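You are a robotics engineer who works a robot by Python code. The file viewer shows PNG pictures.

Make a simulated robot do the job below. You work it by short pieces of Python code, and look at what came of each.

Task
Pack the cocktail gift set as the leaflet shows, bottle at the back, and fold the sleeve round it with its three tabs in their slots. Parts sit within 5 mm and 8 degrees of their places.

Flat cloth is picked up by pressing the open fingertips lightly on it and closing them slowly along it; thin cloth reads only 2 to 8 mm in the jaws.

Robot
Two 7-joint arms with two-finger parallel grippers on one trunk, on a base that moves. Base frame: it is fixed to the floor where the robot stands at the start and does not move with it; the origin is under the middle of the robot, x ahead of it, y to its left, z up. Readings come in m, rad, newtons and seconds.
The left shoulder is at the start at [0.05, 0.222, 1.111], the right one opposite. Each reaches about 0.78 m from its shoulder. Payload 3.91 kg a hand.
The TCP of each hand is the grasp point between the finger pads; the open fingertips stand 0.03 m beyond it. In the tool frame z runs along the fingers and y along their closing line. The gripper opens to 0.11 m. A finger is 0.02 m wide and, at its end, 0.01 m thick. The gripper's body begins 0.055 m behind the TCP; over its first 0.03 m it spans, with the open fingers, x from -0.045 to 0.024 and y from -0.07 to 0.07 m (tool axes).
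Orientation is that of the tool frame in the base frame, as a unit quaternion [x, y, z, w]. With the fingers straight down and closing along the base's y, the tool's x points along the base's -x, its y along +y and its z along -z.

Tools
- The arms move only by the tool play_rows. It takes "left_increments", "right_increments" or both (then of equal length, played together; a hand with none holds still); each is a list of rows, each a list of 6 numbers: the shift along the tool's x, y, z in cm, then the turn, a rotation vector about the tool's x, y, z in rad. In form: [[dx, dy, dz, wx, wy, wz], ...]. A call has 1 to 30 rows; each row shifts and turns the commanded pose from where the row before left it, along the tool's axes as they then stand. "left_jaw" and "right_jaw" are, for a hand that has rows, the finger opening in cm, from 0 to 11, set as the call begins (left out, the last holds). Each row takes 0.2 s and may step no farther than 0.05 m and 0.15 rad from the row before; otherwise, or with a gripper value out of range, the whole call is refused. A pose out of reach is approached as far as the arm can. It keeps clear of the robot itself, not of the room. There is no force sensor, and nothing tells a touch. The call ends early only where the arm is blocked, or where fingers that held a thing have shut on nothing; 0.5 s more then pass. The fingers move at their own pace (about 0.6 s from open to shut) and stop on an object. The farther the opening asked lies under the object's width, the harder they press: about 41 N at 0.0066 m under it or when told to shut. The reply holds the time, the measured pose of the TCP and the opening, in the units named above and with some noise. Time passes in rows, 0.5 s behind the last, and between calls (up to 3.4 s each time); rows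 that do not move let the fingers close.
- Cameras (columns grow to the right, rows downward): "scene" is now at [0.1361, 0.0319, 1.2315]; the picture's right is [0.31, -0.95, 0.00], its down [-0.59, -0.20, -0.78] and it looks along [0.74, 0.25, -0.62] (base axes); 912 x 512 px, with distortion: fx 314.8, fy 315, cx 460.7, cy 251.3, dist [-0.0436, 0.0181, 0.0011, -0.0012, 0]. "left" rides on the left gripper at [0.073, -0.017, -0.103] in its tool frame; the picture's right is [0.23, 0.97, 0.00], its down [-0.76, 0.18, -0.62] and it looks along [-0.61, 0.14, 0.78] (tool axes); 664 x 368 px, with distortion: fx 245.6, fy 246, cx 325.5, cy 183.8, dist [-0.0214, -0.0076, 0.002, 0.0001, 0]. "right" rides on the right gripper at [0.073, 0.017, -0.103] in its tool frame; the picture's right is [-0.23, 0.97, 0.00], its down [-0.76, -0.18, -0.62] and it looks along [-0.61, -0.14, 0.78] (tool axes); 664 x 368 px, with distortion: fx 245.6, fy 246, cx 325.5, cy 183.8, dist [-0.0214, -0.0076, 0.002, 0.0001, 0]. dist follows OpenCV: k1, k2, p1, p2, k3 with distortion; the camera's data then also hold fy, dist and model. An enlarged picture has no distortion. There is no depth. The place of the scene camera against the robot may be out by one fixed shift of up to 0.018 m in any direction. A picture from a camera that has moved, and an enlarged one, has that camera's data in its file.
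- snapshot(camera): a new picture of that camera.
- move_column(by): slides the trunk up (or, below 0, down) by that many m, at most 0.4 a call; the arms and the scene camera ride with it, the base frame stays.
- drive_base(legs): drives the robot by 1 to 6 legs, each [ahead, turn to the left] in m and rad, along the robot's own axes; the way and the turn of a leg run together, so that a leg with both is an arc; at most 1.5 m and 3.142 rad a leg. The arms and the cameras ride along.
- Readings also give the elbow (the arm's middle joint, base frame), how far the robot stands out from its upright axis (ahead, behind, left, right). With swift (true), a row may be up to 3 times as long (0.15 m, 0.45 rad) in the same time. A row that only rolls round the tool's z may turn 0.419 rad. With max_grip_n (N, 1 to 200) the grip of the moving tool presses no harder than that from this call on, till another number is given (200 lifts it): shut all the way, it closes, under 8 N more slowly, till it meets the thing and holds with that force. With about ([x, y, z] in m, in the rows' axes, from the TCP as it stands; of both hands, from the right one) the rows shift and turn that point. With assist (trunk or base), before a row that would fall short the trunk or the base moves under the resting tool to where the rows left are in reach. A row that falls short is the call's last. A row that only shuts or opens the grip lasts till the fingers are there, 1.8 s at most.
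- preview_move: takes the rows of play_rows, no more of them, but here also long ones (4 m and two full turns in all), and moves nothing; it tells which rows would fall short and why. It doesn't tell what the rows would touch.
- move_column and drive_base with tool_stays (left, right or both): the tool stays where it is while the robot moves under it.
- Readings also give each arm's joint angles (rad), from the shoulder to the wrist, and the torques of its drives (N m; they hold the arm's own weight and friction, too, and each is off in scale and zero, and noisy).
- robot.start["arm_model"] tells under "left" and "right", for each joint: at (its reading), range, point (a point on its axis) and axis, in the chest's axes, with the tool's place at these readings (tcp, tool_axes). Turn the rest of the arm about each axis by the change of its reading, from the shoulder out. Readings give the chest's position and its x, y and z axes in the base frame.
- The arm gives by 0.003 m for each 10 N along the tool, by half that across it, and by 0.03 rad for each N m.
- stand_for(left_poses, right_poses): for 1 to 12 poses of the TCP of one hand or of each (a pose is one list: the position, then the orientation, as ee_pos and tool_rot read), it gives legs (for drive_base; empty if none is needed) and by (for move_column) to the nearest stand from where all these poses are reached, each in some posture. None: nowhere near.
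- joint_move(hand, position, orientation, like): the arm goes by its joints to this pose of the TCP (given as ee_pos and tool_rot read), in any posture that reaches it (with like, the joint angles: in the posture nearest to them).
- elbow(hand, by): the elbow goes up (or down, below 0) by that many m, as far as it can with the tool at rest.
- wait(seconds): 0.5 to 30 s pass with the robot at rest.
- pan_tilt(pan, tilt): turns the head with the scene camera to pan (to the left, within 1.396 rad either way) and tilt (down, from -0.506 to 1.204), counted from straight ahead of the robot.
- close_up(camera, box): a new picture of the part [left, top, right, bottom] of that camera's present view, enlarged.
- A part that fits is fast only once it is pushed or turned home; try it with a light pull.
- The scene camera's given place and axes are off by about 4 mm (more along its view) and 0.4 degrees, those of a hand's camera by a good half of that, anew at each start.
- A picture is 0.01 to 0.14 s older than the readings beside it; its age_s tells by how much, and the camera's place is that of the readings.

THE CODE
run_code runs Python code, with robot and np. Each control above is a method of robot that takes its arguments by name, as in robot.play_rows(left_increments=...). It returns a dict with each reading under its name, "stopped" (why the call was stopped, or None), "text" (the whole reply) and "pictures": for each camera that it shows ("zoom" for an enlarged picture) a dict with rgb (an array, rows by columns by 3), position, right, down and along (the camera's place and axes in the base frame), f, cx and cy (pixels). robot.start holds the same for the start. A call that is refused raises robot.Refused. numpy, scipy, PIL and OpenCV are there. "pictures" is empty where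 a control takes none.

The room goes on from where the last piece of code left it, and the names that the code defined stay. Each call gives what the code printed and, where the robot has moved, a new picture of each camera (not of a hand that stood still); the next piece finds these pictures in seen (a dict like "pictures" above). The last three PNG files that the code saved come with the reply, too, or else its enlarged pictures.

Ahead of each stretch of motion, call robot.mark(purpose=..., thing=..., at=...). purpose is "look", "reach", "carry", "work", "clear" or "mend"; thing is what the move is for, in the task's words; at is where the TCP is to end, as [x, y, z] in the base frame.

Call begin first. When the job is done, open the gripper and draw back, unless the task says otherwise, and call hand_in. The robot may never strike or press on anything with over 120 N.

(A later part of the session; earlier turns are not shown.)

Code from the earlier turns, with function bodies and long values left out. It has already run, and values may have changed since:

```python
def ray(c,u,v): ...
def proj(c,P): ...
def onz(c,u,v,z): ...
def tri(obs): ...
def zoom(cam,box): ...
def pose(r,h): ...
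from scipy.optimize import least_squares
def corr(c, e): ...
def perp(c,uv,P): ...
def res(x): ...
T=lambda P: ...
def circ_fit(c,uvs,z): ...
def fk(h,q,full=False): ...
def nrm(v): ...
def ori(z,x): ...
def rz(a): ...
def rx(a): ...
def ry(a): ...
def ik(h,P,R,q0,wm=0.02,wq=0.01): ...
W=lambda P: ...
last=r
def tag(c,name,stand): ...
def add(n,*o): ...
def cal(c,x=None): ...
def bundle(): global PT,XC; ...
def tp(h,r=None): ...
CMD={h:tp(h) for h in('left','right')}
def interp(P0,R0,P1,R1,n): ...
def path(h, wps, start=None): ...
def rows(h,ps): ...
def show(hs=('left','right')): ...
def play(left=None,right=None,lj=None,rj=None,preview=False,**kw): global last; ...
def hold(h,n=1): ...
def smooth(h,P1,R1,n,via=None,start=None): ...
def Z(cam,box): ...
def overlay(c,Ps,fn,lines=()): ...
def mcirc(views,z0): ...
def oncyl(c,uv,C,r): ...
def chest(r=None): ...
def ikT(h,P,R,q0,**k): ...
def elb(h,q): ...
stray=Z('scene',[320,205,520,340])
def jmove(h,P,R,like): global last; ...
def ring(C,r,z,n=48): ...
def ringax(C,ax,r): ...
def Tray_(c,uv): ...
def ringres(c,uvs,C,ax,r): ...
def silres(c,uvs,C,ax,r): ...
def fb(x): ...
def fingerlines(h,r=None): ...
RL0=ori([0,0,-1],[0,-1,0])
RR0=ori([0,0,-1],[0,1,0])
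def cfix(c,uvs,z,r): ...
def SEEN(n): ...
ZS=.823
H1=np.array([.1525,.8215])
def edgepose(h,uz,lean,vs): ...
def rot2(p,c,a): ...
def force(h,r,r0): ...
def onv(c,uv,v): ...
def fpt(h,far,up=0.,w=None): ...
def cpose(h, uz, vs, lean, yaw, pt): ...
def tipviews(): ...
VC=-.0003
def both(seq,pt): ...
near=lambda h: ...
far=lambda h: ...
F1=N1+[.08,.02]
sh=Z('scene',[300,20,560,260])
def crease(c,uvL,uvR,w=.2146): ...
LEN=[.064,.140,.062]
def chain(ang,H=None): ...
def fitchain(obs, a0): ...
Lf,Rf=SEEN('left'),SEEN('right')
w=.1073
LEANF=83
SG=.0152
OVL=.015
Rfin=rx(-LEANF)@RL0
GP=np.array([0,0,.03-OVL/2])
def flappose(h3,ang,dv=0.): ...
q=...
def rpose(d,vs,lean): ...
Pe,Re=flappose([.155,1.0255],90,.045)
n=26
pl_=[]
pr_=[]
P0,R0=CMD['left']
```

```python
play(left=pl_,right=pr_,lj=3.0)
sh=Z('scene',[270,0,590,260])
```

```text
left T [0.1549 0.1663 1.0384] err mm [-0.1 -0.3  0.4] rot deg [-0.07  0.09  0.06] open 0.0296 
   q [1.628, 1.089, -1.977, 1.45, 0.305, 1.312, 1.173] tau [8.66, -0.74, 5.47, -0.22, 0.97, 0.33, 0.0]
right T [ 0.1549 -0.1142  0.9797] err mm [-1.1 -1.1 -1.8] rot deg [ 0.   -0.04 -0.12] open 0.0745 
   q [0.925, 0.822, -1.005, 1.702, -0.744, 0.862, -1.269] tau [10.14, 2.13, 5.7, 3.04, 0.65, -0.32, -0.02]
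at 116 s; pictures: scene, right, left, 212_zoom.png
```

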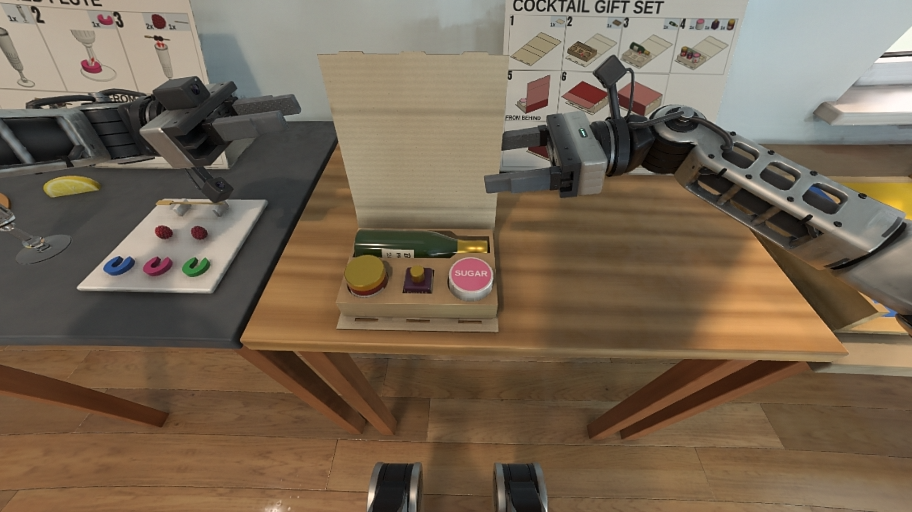

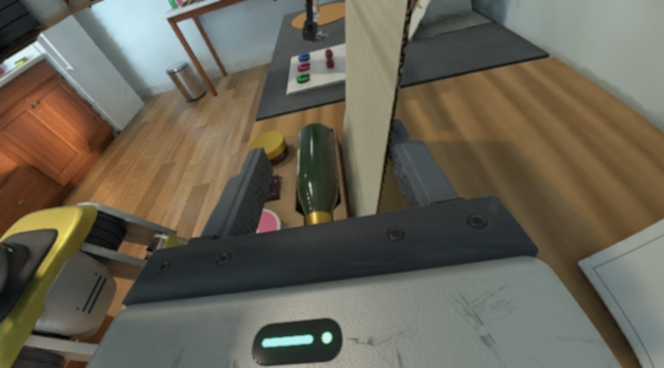

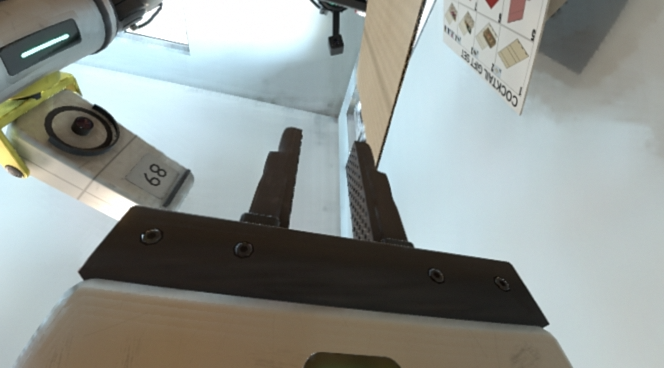

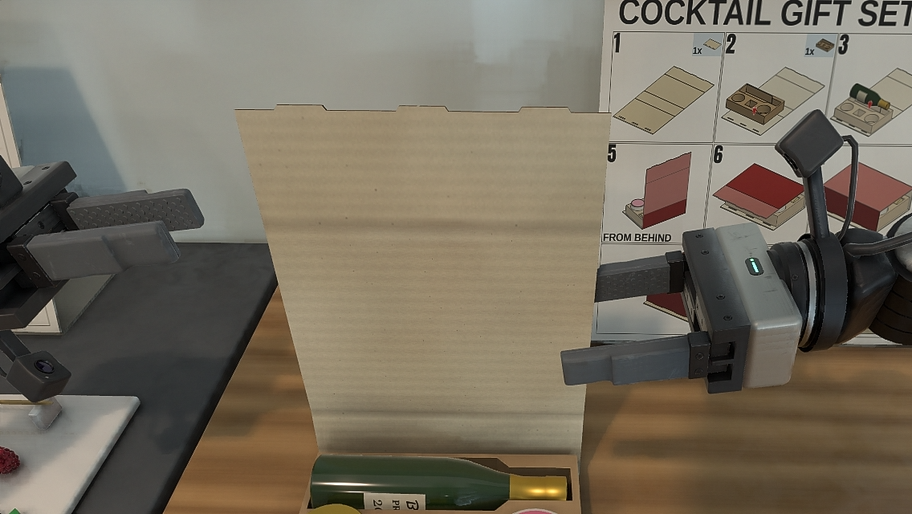

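```python
play(right=hold('right'),rj=0,max_grip_n=6)
sh=Z('scene',[270,30,590,290]);la=Z('left',[200,0,470,200])
```

```text
right T [ 0.1551 -0.1147  0.98  ] err mm [-0.8 -1.6 -1.5] rot deg [ 0.1  -0.17 -0.11] open 0.0018 
   q [0.923, 0.822, -1.002, 1.7, -0.742, 0.864, -1.272] tau [10.55, 1.4, 5.07, 2.53, 0.65, -0.21, -0.1]
at 121 s; pictures: scene, right, 215_zoom.png, 216_zoom.png
```

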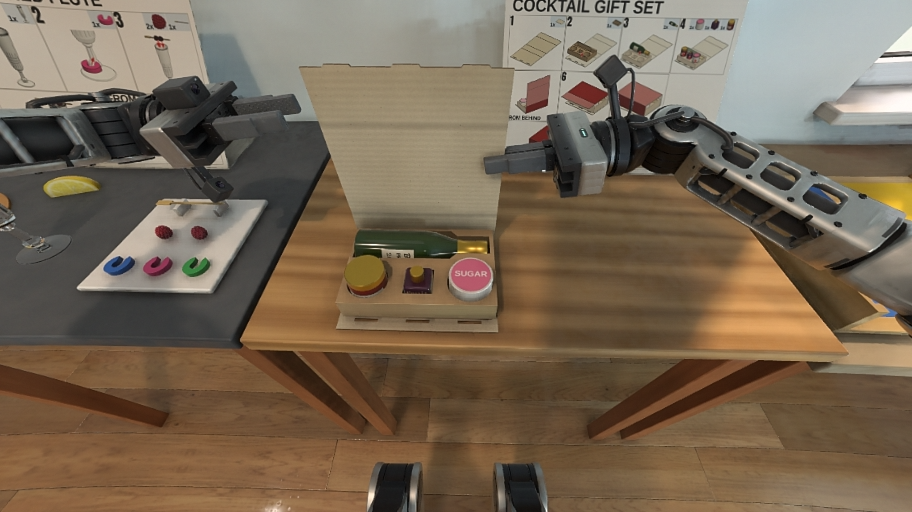

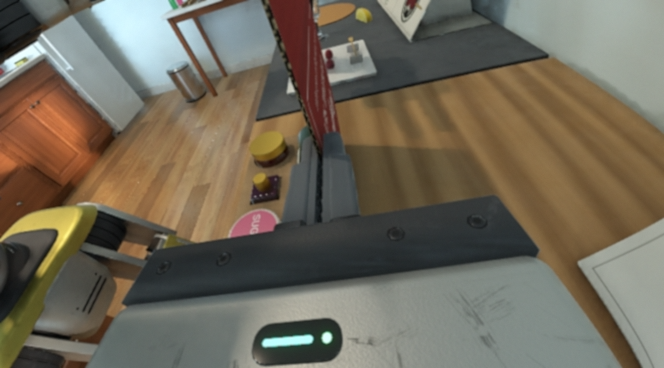

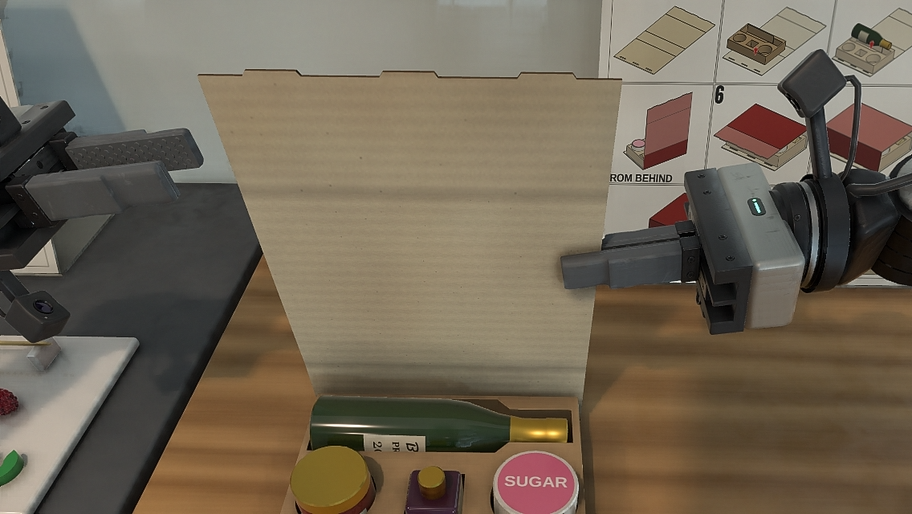

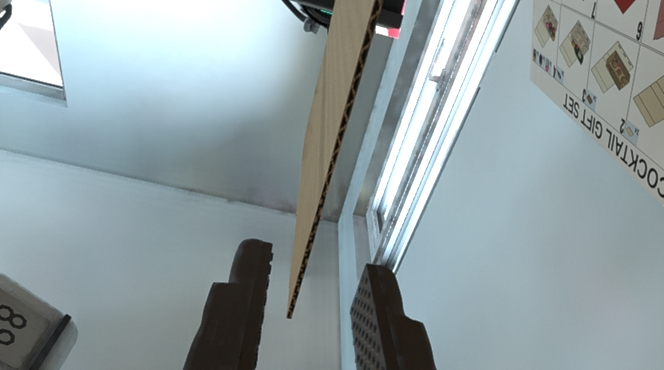

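```python
P,e=tri([(cal(la),289,318),(cal(sh),198,74)]);print('corner',T(P),e)
for n_,a,b in(('h2',(305,366),(587,370)),('h3',(241,190),(606,196)),('end',(198,75),(622,79.5))): print(n_,crease(sh,a,b,.2152))
def onu(c,uv,u):
    o,d=Tray_(c,uv);return o+d*(u-o[0])/d[0]
print([onu(sh,uv,.1536) for uv in [(305,366),(587,370),(241,190),(606,196),(198,75),(622,79.5),(410,72.5),(450,78)]])
print(onv(la,(289,318),.107),onv(la,(339,128),.107),onv(la,(379,0),.107))
lb=Z('left',[290,10,390,130]);s2_=Z('scene',[295,58,395,150])
```

```text
corner [0.1533 0.1063 1.0897] [0.1, 0.1]
h2 [ 0.1538 -0.0003  0.8865]
h3 [0.1565 0.0005 1.0255]
end [ 0.1543 -0.0004  1.0885]
[array([0.1536, 0.1071, 0.8868]), array([ 0.1536, -0.1079,  0.8866]), array([0.1536, 0.1064, 1.028 ]), array([ 0.1536, -0.1068,  1.0262]), array([0.1536, 0.1067, 1.0892]), array([ 0.1536, -0.108 ,  1.0882]), array([ 0.1536, -0.0014,  1.0909]), array([ 0.1536, -0.0213,  1.0885])]
[0.1532 1.089 ] [0.1537 1.0035] [0.1555 0.9693]
at 121 s; pictures: 218_zoom.png, 219_zoom.png
```

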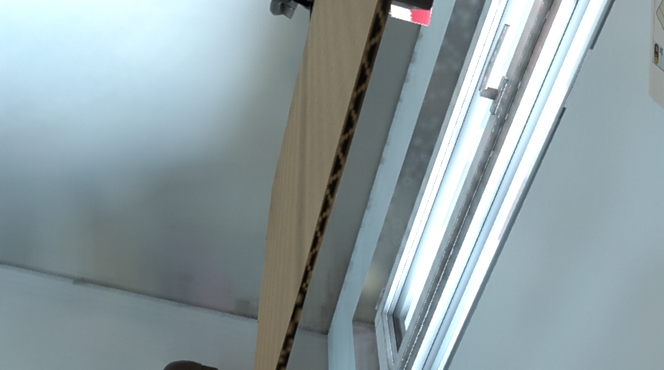

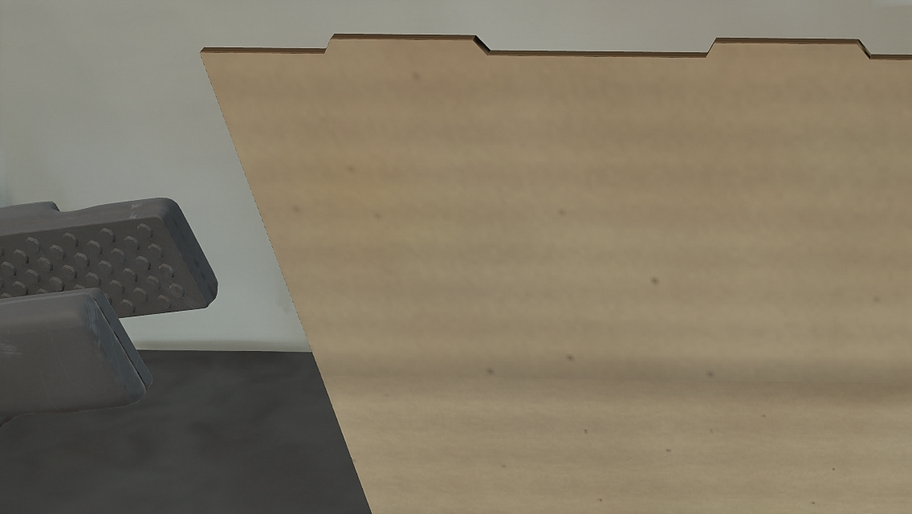

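```python
print(onu(s2_,(330,376),.1536),onu(s2_,(201,53),.1536),onu(s2_,(400,40),.1536))
P,R=flappose([.1548,1.0255],90)
robot.mark(purpose='reach',thing='sleeve',at=list(W(P)))
play(left=path('left',[(P+[0,.008,0],R,.012),(P,R,.004)]))
s2_=Z('scene',[270,58,390,150])
```

```text
[0.1536 0.1051 1.0267] [0.1536 0.1071 1.0888] [0.1536 0.0698 1.0911]
left T [0.1552 0.1217 1.0375] err mm [ 0.4  0.1 -0.5] rot deg [ 0.07 -0.1   0.14] open 0.0296 
   q [1.611, 1.044, -1.946, 1.538, 0.323, 1.18, 1.141] tau [8.42, -0.88, 5.86, 0.41, 0.97, 0.28, 0.05]
at 123 s; pictures: scene, left, 221_zoom.png
```

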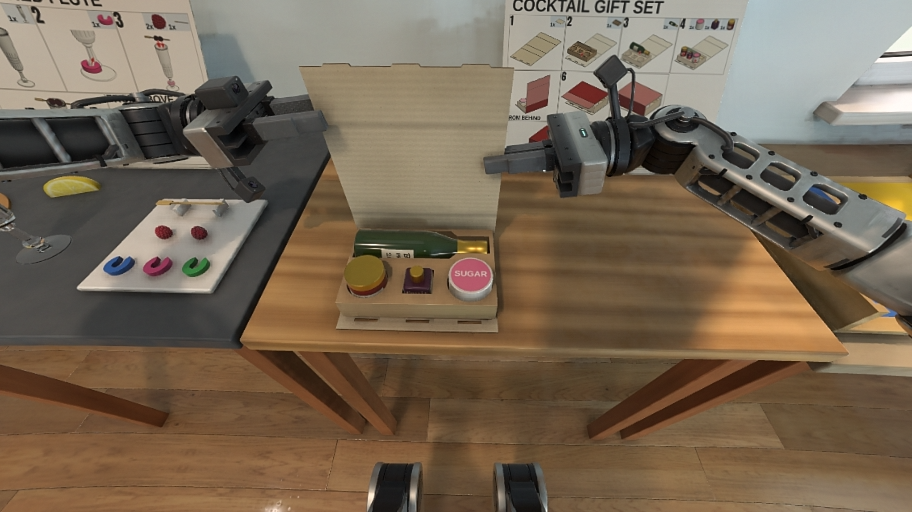

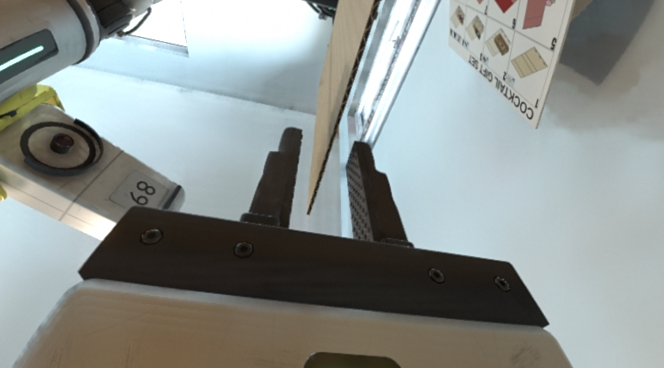

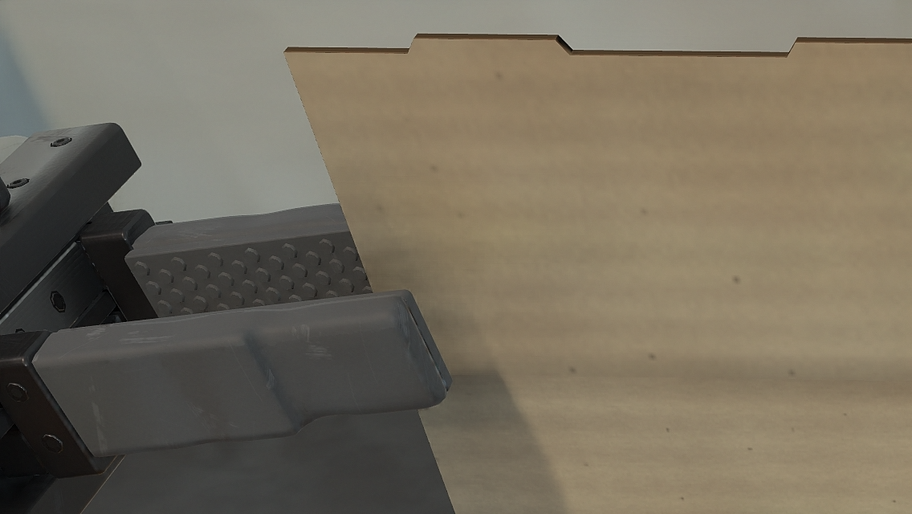

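```python
a=onu(s2_,(408,290),.1404);b=onu(s2_,(453,383),.1404);print(onu(s2_,(352,231),.170),a,b)
dz=(1.0267+.0015+1.0888-.035)/2-(a[2]-.0109);print(dz)
assert abs(dz)<.002
play(left=[(CMD['left'][0]+[0,0,dz],CMD['left'][1])],lj=0,max_grip_n=30)
play(left=hold('left',2))
s2_=Z('scene',[270,58,390,150]);la=Z('left',[250,90,410,230]);Lpinch=last
```

```text
[0.17   0.1147 1.0496] [0.1404 0.093  1.0517] [0.1404 0.0906 1.0326]
0.00016109851956125354
left T [0.1551 0.1214 1.0376] err mm [ 0.3 -0.2 -0.5] rot deg [-0.04 -0.09  0.03] open 0.0011 
   q [1.613, 1.042, -1.946, 1.538, 0.323, 1.182, 1.145] tau [8.64, -0.2, 5.78, -0.3, 1.07, 0.31, 0.07]
left T [0.1552 0.1214 1.0376] err mm [ 0.4 -0.3 -0.5] rot deg [ 0.03 -0.04  0.07] open 0.0011 
   q [1.613, 1.042, -1.946, 1.538, 0.323, 1.182, 1.145] tau [8.69, -1.02, 5.56, 0.03, 1.01, 0.31, 0.04]
at 125 s; pictures: scene, left, 225_zoom.png, 226_zoom.png
```

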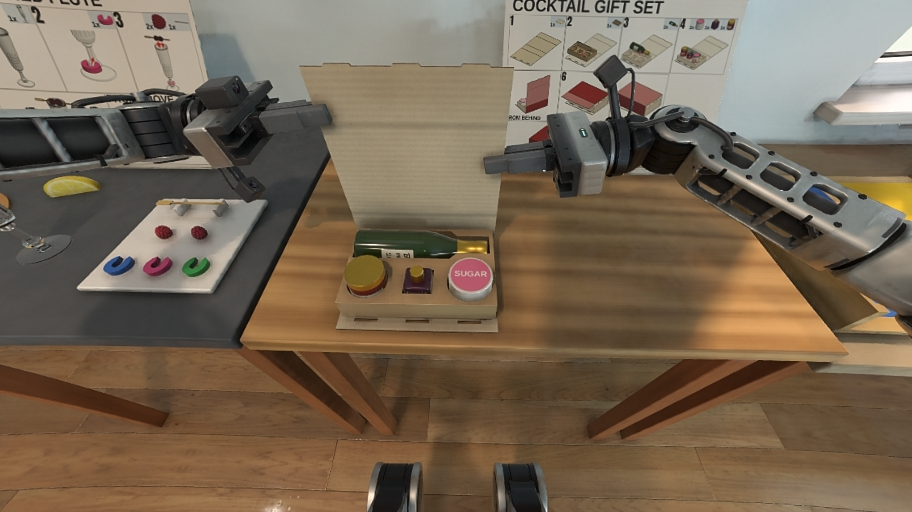

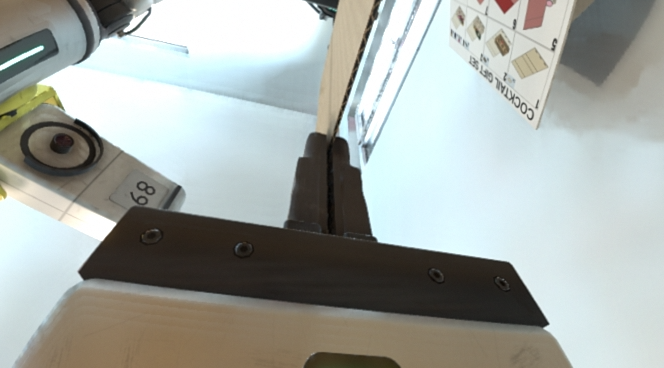

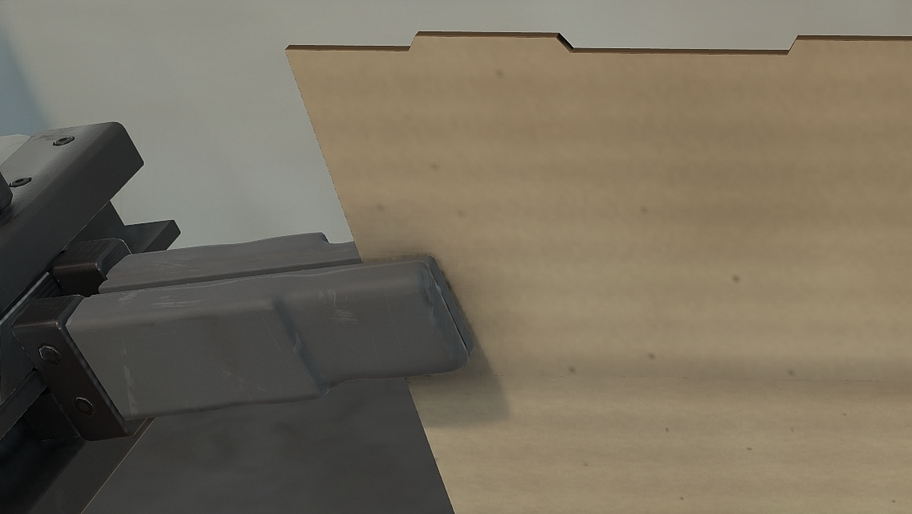

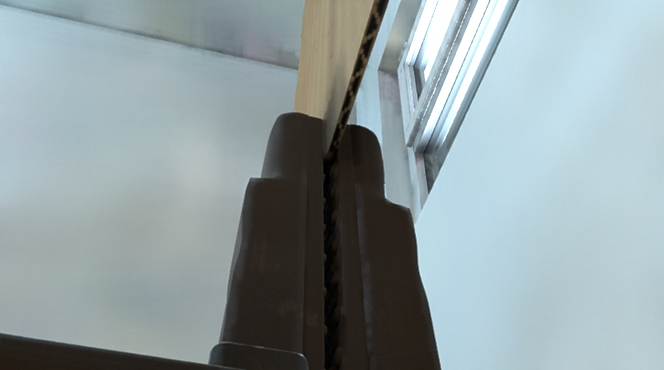

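```python
robot.mark(purpose='clear',thing='sleeve',at=list(W(CMD['right'][0]+[0,-.055,0])))
play(right=hold('right'),rj=2.5,max_grip_n=30)
play(right=path('right',[(CMD['right'][0]+[0,-.055,.003],None,.016)]))
robot.mark(purpose='work',thing='sleeve',at=list(W(flappose([.0135,.8855],270)[0])))
def lpose(a1,a2,a3):
    return flappose(chain([a1,a2,a3])[2],a3)
n=16;pl_=[]
for k in range(1,n+1):
    t=k/n;s=.5*t+.5*(3*t*t-2*t**3);a2=90+76*s
    pl_.append(lpose(np.interp(a2,[90,110,166],[88,84,85]),a2,a2))
pr_=smooth('right',[-.02,-.185,.925],rx(70)@RR0,n)
play(left=pl_,right=pr_,preview=True)
print(pl_[0][0],CMD['left'][0])
```

```text
right T [ 0.1553 -0.114   0.9804] err mm [-0.7 -0.9 -1.1] rot deg [ 0.15 -0.24 -0.17] open 0.0252 
   q [0.922, 0.824, -1.0, 1.705, -0.744, 0.859, -1.272] tau [10.83, 1.84, 5.73, 2.57, 0.72, -0.37, -0.08]
right T [ 0.1565 -0.1709  0.9848] err mm [ 0.6 -2.8  0.3] rot deg [ 0.21 -0.2  -0.22] open 0.0252 
   q [0.892, 0.941, -0.948, 1.674, -0.635, 0.981, -1.36] tau [10.85, 2.48, 5.2, 2.82, 0.71, -0.27, -0.09]
every row is in reach
[0.1479 0.1216 1.0377] [0.1548 0.1216 1.0381]
at 127 s; pictures: scene, right
```

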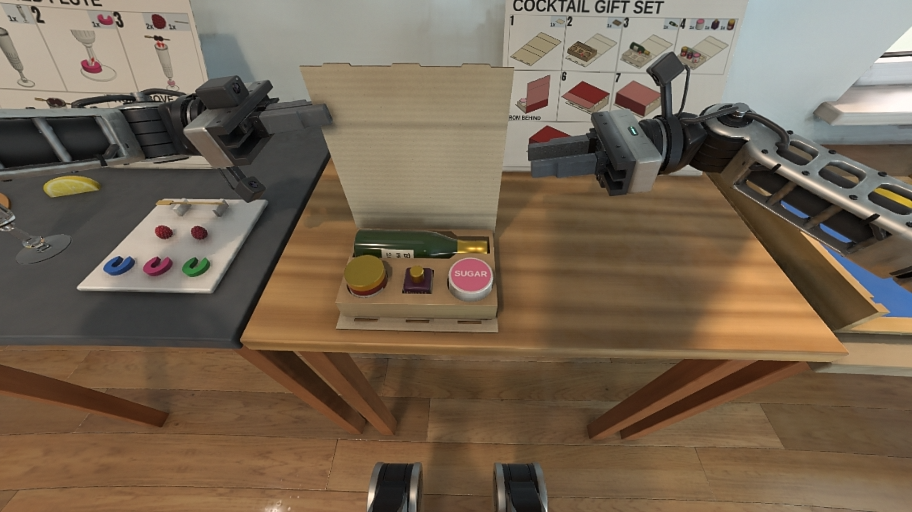

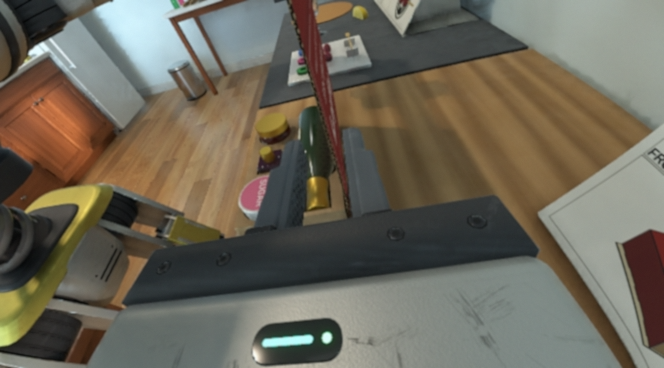

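```python
LEN[0]=.065;SG=.0142
pl_=[]
for k in range(1,n+1):
    t=k/n;s=.5*t+.5*(3*t*t-2*t**3);a2=90+76*s
    pl_.append(lpose(np.interp(a2,[90,110,166],[88,84,85]),a2,a2))
play(left=pl_,right=pr_,rj=0)
sh=Z('scene',[280,190,560,360])
```

```text
left T [0.0101 0.1227 0.9231] err mm [-1.1  1.1  0.2] rot deg [-0.28  0.04  0.02] open 0.0011 
   q [1.293, 1.281, -1.93, 1.874, 0.051, 1.126, -0.412] tau [5.08, 1.6, 4.5, 2.13, 0.66, 0.37, 0.0]
right T [-0.0194 -0.1849  0.9252] err mm [0.6 0.1 0.2] rot deg [ 0.27 -0.14 -0.13] open 0.0 
   q [0.511, 1.435, -0.967, 2.318, -0.66, 0.635, -1.513] tau [4.34, 5.17, 3.68, 2.22, 0.5, 0.01, -0.1]
at 131 s; pictures: scene, right, left, 233_zoom.png
```

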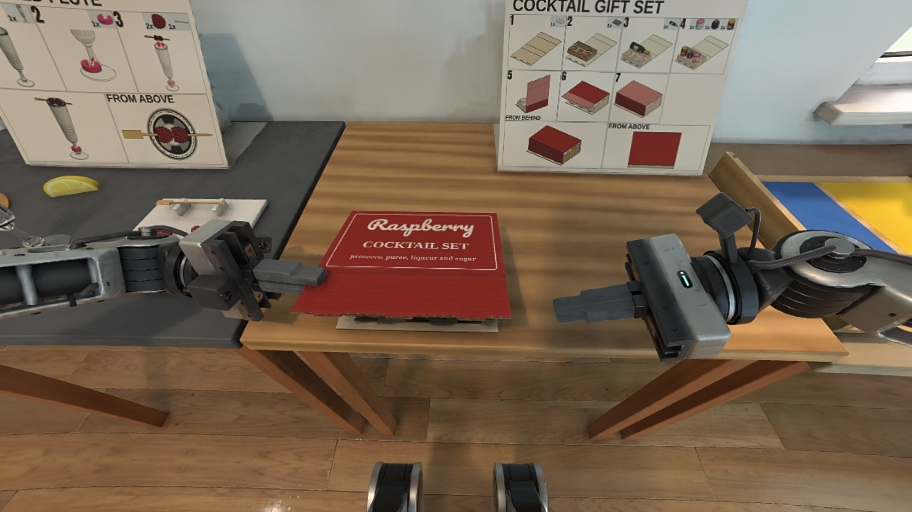

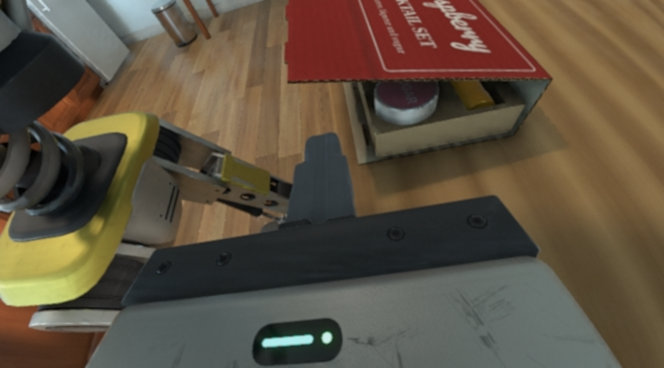

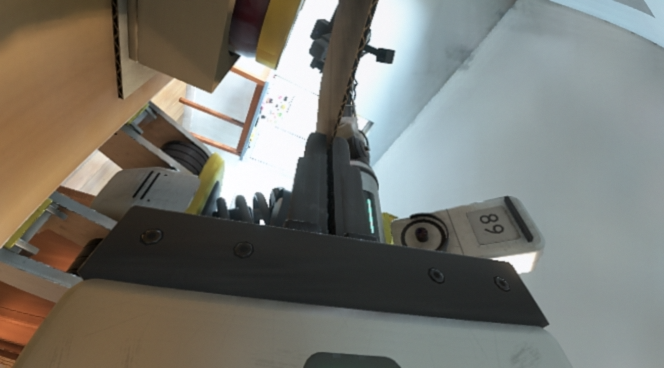

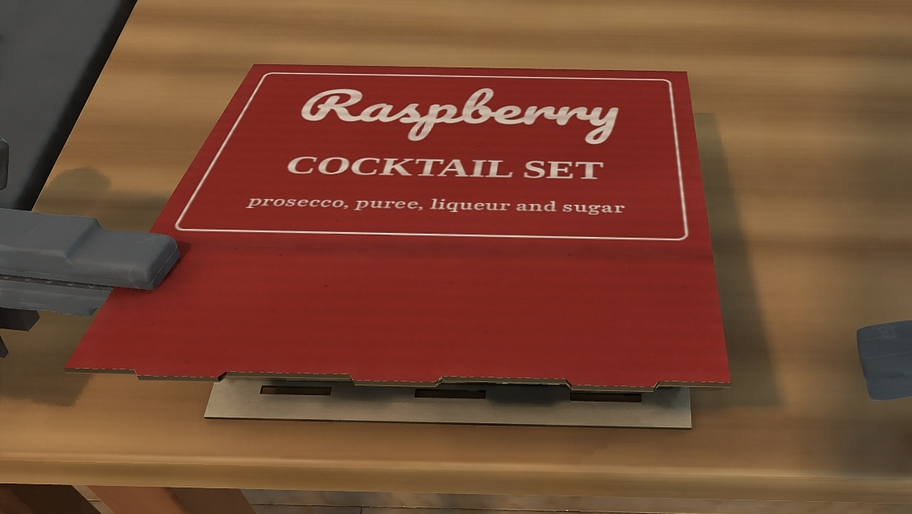

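```python
c=cal(sh);print([T(onz(c,*uv,ZS))[:2] for uv in [(204,417),(691,427),(450,398)]])
print('before',[T(onz(cal(stray),*uv,ZS))[:2] for uv in [(137,473),(754,486),(449,449),(449,438)]])
print(crease(sh,(254,64),(687,72),.2152),crease(sh,(65,367),(732,382),.2152),chain([85,166,166]))
ra=Z('right',[320,50,570,190])
P,R=tp('left');print(P+R@GP)
```

```text
[array([0.0011, 0.1089]), array([ 0.0008, -0.1063]), array([0.0125, 0.001 ])]
before [array([0.    , 0.1087]), array([-0.0004, -0.1068]), array([0.0114, 0.0005]), array([0.0157, 0.001 ])]
[0.1592 0.0004 0.8867] [-0.037   0.0003  0.937 ] [array([0.1525, 0.8215]), array([0.1582, 0.8863]), array([0.0223, 0.9201]), array([-0.0378,  0.9351])]
[0.0075 0.1004 0.9239]
at 131 s; pictures: 235_zoom.png
```

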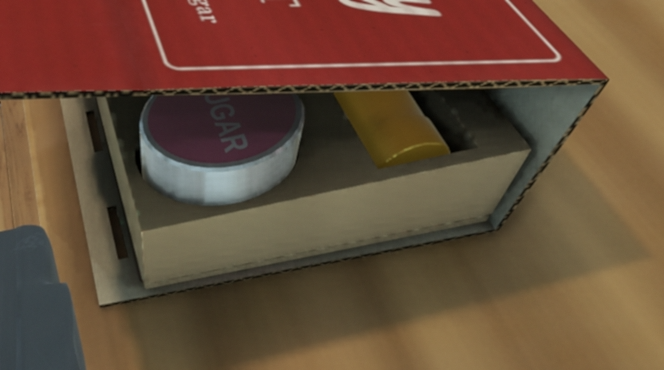

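```python
n=18;pl_=[]
for k in range(1,n+1):
    t=k/n;s=.5*t+.5*(3*t*t-2*t**3);a3=166+104*s
    pl_.append(lpose(85+4*s,np.interp(a3,[166,195,220,245,270],[166,169,171,174.5,176]),a3))
print(min(min((P+R@[x,y,z])[2] for x,y in[(.024,.072),(.024,-.072),(-.024,.072),(-.024,-.072),(-.045,.02),(-.045,-.02)] for z in(-.055,-.11)) for P,R in pl_))
play(left=pl_,preview=True)
play(left=pl_)
sh=Z('scene',[310,255,520,350]);ra=Z('right',[310,60,470,175]);s2_=Z('scene',[315,280,415,340])
```

```text
0.8335914572769493
every row is in reach
left T [0.0138 0.1218 0.8839] err mm [-0.2  0.2 -0.9] rot deg [ 0.08  0.33 -0.18] open 0.0011 
   q [1.016, 1.328, -1.665, 1.918, -0.108, 0.929, -2.15] tau [4.43, 3.22, 4.44, 3.09, 0.59, 0.54, -0.15]
at 135 s; pictures: scene, left, 238_zoom.png, 239_zoom.png, 240_zoom.png
```

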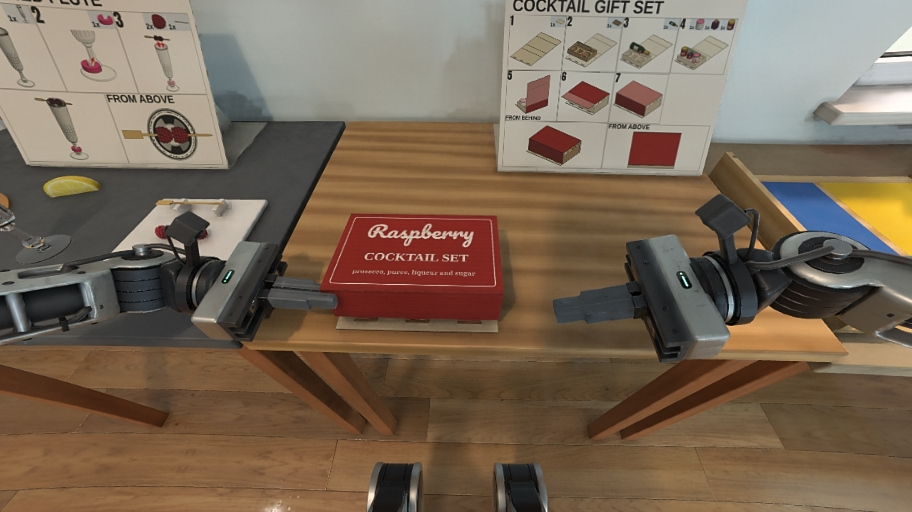

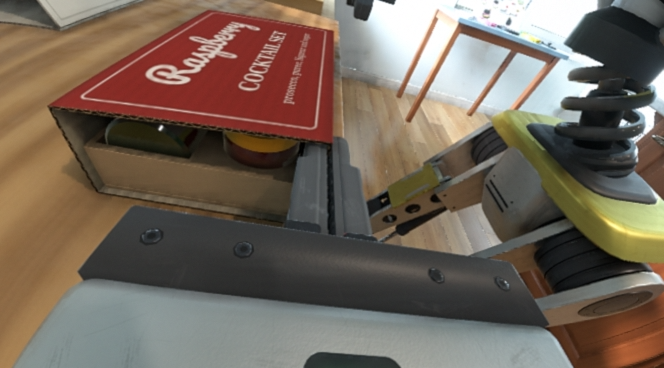

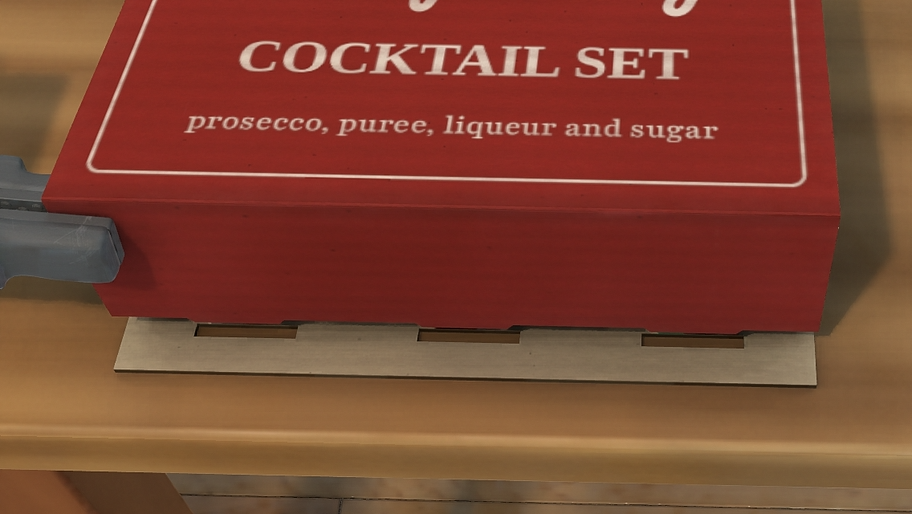

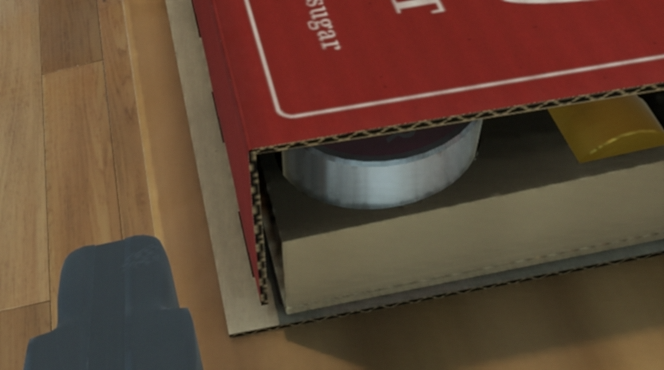

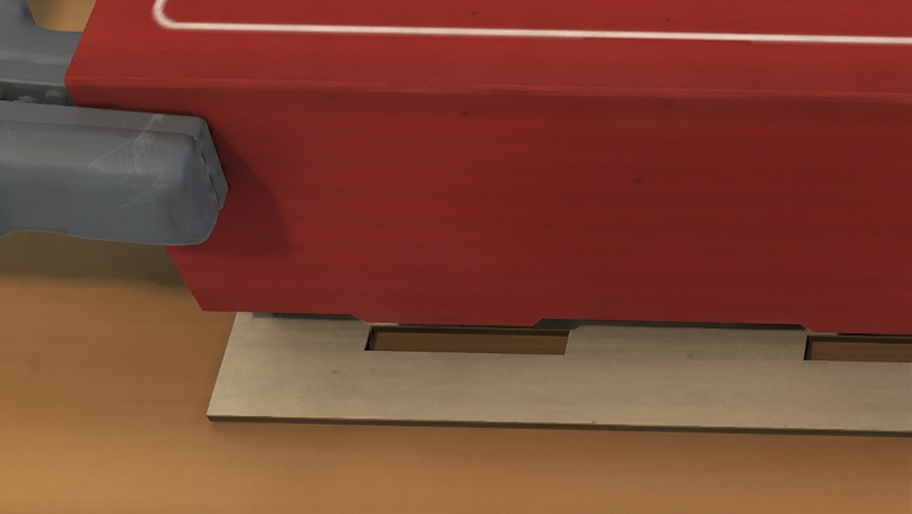

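```python
def tri2(*o):
    P,e=tri([(cal(a[0]),a[1],a[2]) for a in o]);return T(P),e
print('flap corner',tri2((sh,820.5,331),(ra,260,304)));print('base corner',tri2((sh,816,383),(ra,228,334)));print('top corner',tri2((sh,839,214),(ra,248,151)))
print('tray corner',T(onz(cal(ra),286,313,ZS)),T(onz(cal(ra),228,334,ZS)))
c=cal(sh);print('slots',[T(onz(c,*uv,ZS))[:2] for uv in [(193,336),(197,324),(416,341),(418,329),(744,348),(744,336),(114,369),(816,383)]])
for z in(.833,.834,.835):print(z,[T(onz(c,*uv,z))[:2] for uv in [(111,316),(820.5,331)]])
```

```text
flap corner (array([ 0.0109, -0.1073,  0.8368]), [0.7, 0.7])
base corner (array([-0.0002, -0.1067,  0.8239]), [1.0, 1.0])
top corner (array([ 0.0127, -0.1069,  0.8983]), [1.4, 1.4])
tray corner [ 0.0188 -0.1029  0.823 ] [-0.001  -0.1067  0.823 ]
slots [array([0.013 , 0.0873]), array([0.0171, 0.087 ]), array([0.0127, 0.0174]), array([0.0168, 0.0173]), array([ 0.0124, -0.0847]), array([ 0.0165, -0.0847]), array([0.0014, 0.1089]), array([ 0.0012, -0.1063])]
0.833 [array([0.0141, 0.1103]), array([ 0.0135, -0.1075])]
0.834 [array([0.0136, 0.1098]), array([ 0.013 , -0.1074])]
0.835 [array([0.0131, 0.1093]), array([ 0.0125, -0.1072])]
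at 135 s; pictures: none, as the robot has not moved
```

```python
P0,R0=CMD['left']
play(left=path('left',[(P0+[.0007,0,-.009],None,.002)]))
sh=Z('scene',[310,255,520,350]);ra=Z('right',[310,60,470,175]);s2_=Z('scene',[440,300,510,340])
```

```text
left T [0.0136 0.1222 0.8745] err mm [-1.1  0.6 -1.3] rot deg [-0.03  0.06 -0.15] open 0.0011 
   q [0.995, 1.309, -1.667, 1.892, -0.105, 0.932, -2.18] tau [4.97, 2.62, 4.41, 2.25, 0.71, 0.4, -0.02]
at 136 s; pictures: scene, left, 243_zoom.png, 244_zoom.png, 245_zoom.png
```

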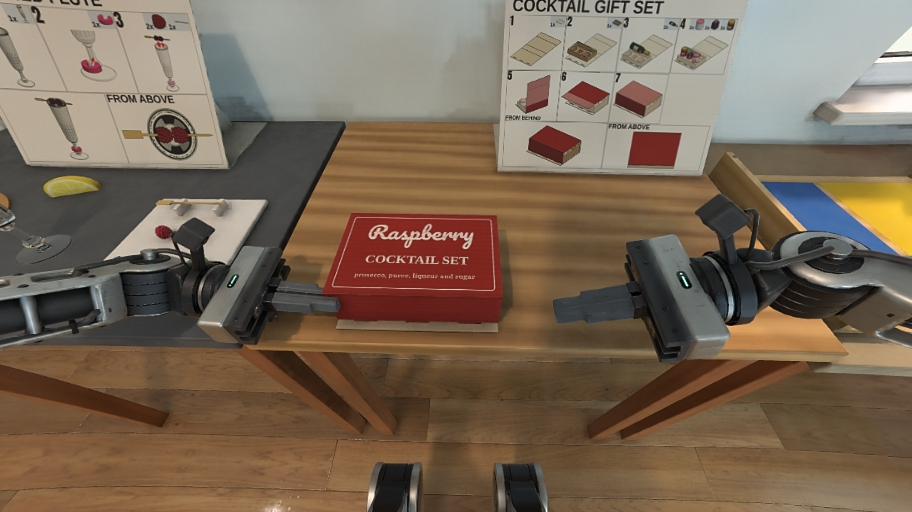

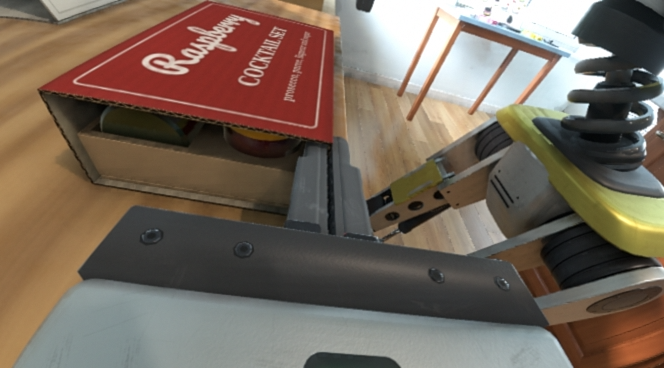

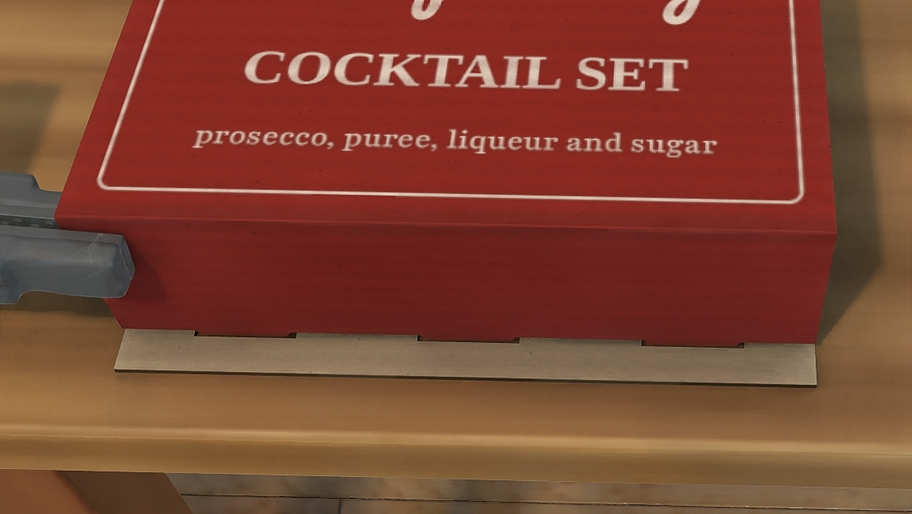

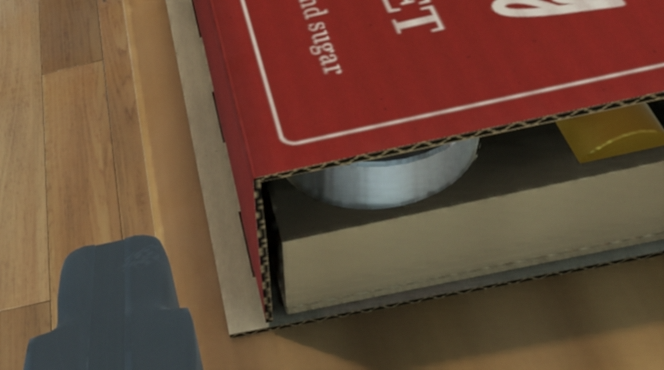

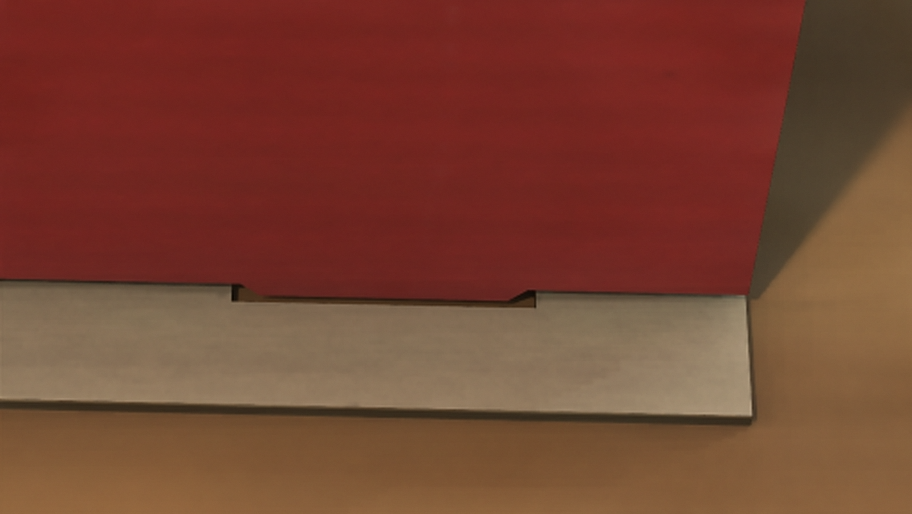

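```python
f=tri2((s2_,749,294),(ra,264,322));b=tri2((s2_,752,415),(ra,228,334));print(f,b,f[0]-b[0])
c=cal(s2_);print([T(onz(c,*uv,ZS))[:2] for uv in [(535,307),(752,415),(505,301),(560,290)]])
rb=Z('right',[352,115,402,170])
```

```text
(array([ 0.0115, -0.1068,  0.8269]), [0.8, 0.8]) (array([-0.0006, -0.1067,  0.8241]), [0.8, 0.8]) [ 0.012  -0.0001  0.0028]
[array([ 0.0123, -0.0845]), array([ 0.0007, -0.1066]), array([ 0.013 , -0.0814]), array([ 0.0143, -0.0872])]
at 136 s; pictures: 247_zoom.png
```

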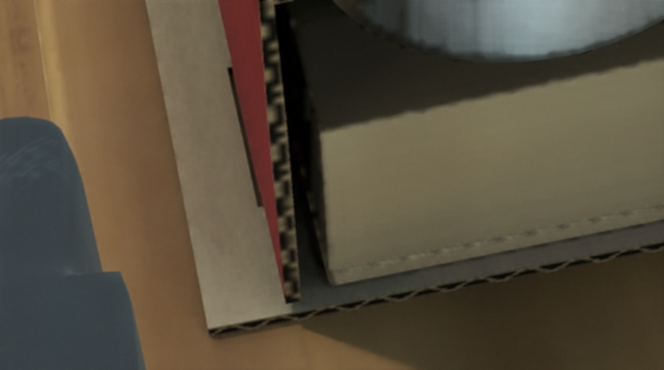

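```python
Lfree=last;P0,R0=CMD['left']
play(left=path('left',[(P0+[0,0,-.0042],None,.0011)]))
print(force('left',last,Lfree))
sh=Z('scene',[310,255,520,350]);rb=Z('right',[352,115,402,170]);s2_=Z('scene',[440,300,510,340])
```

```text
left T [0.0146 0.1222 0.8738] err mm [-0.1  0.6  2.2] rot deg [ 0.01 -0.12 -0.21] open 0.0011 
   q [0.99, 1.306, -1.667, 1.887, -0.103, 0.934, -2.189] tau [4.4, 2.62, 4.08, 1.52, 0.62, 0.27, 0.04]
[ 0.1439  0.9621 -0.8767]
at 137 s; pictures: scene, 249_zoom.png, 250_zoom.png, 251_zoom.png
```

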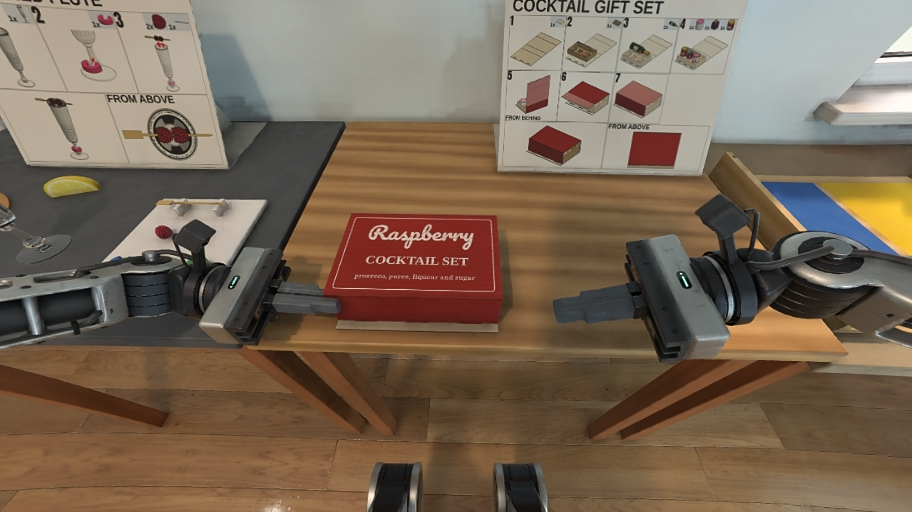

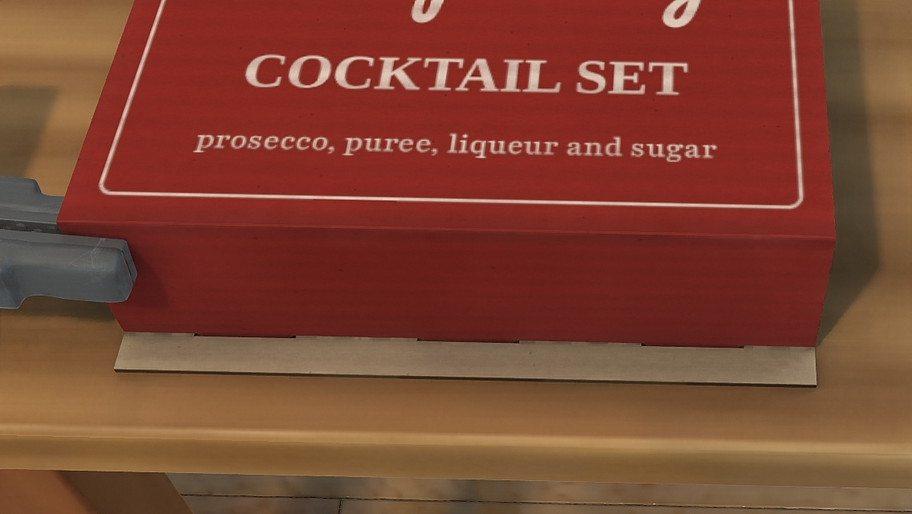

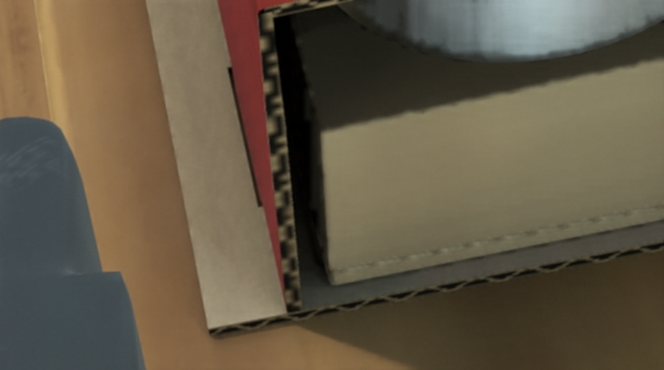

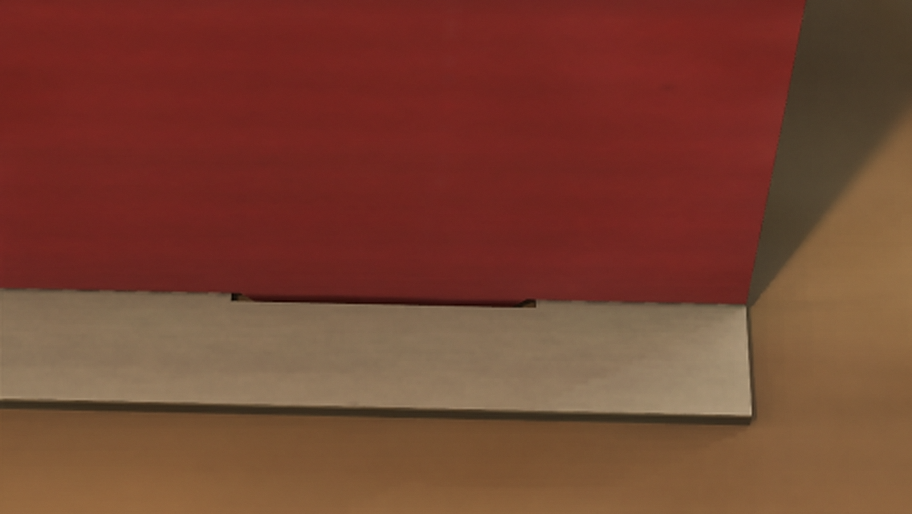

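```python
Rp=rx(50)@RR0;LOW=np.array([-.01,0,.03])
pp_=lambda z:np.array([.018,-.06,z])-Rp@LOW
robot.mark(purpose='work',thing='sleeve tabs',at=list(W(pp_(.882))))
play(right=smooth('right',pp_(.890),Rp,10,via=[pp_(.925)]))
Rfree2=last
P0,R0=CMD['left'];PL_seat=P0.copy()
play(left=interp(P0,R0,P0+[0,0,-.002],R0,7),right=interp(*CMD['right'],pp_(.8795),Rp,7))
print(force('left',last,Lfree),force('right',last,Rfree2))
sh=Z('scene',[310,255,520,350]);s2_=Z('scene',[440,300,510,340])
```

```text
right T [ 0.0175 -0.079   0.9168] err mm [-0.5 -2.5 -0.1] rot deg [ 0.36 -0.11 -0.13] open 0.0 
   q [1.038, 0.901, -1.276, 2.274, -1.649, 0.829, -0.332] tau [7.95, 1.29, 4.76, 2.45, 0.11, -0.85, -0.02]
left T [0.0145 0.1222 0.8734] err mm [-0.2  0.6  3.8] rot deg [-0.19 -0.26 -0.17] open 0.0011 
   q [0.988, 1.302, -1.665, 1.881, -0.103, 0.937, -2.19] tau [3.33, 2.56, 2.65, 0.36, -0.16, -0.33, 0.02]
right T [ 0.0189 -0.0762  0.9126] err mm [0.9 0.4 6.2] rot deg [ 1.12 -0.64 -0.22] open 0.0 
   q [1.018, 0.901, -1.279, 2.267, -1.662, 0.803, -0.351] tau [4.17, 2.52, 0.08, 0.07, -0.52, 1.33, -0.11]
[-0.0338  0.9028 -6.0049] [  0.537    1.2771 -14.6707]
at 141 s; pictures: scene, right, 255_zoom.png, 256_zoom.png
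```

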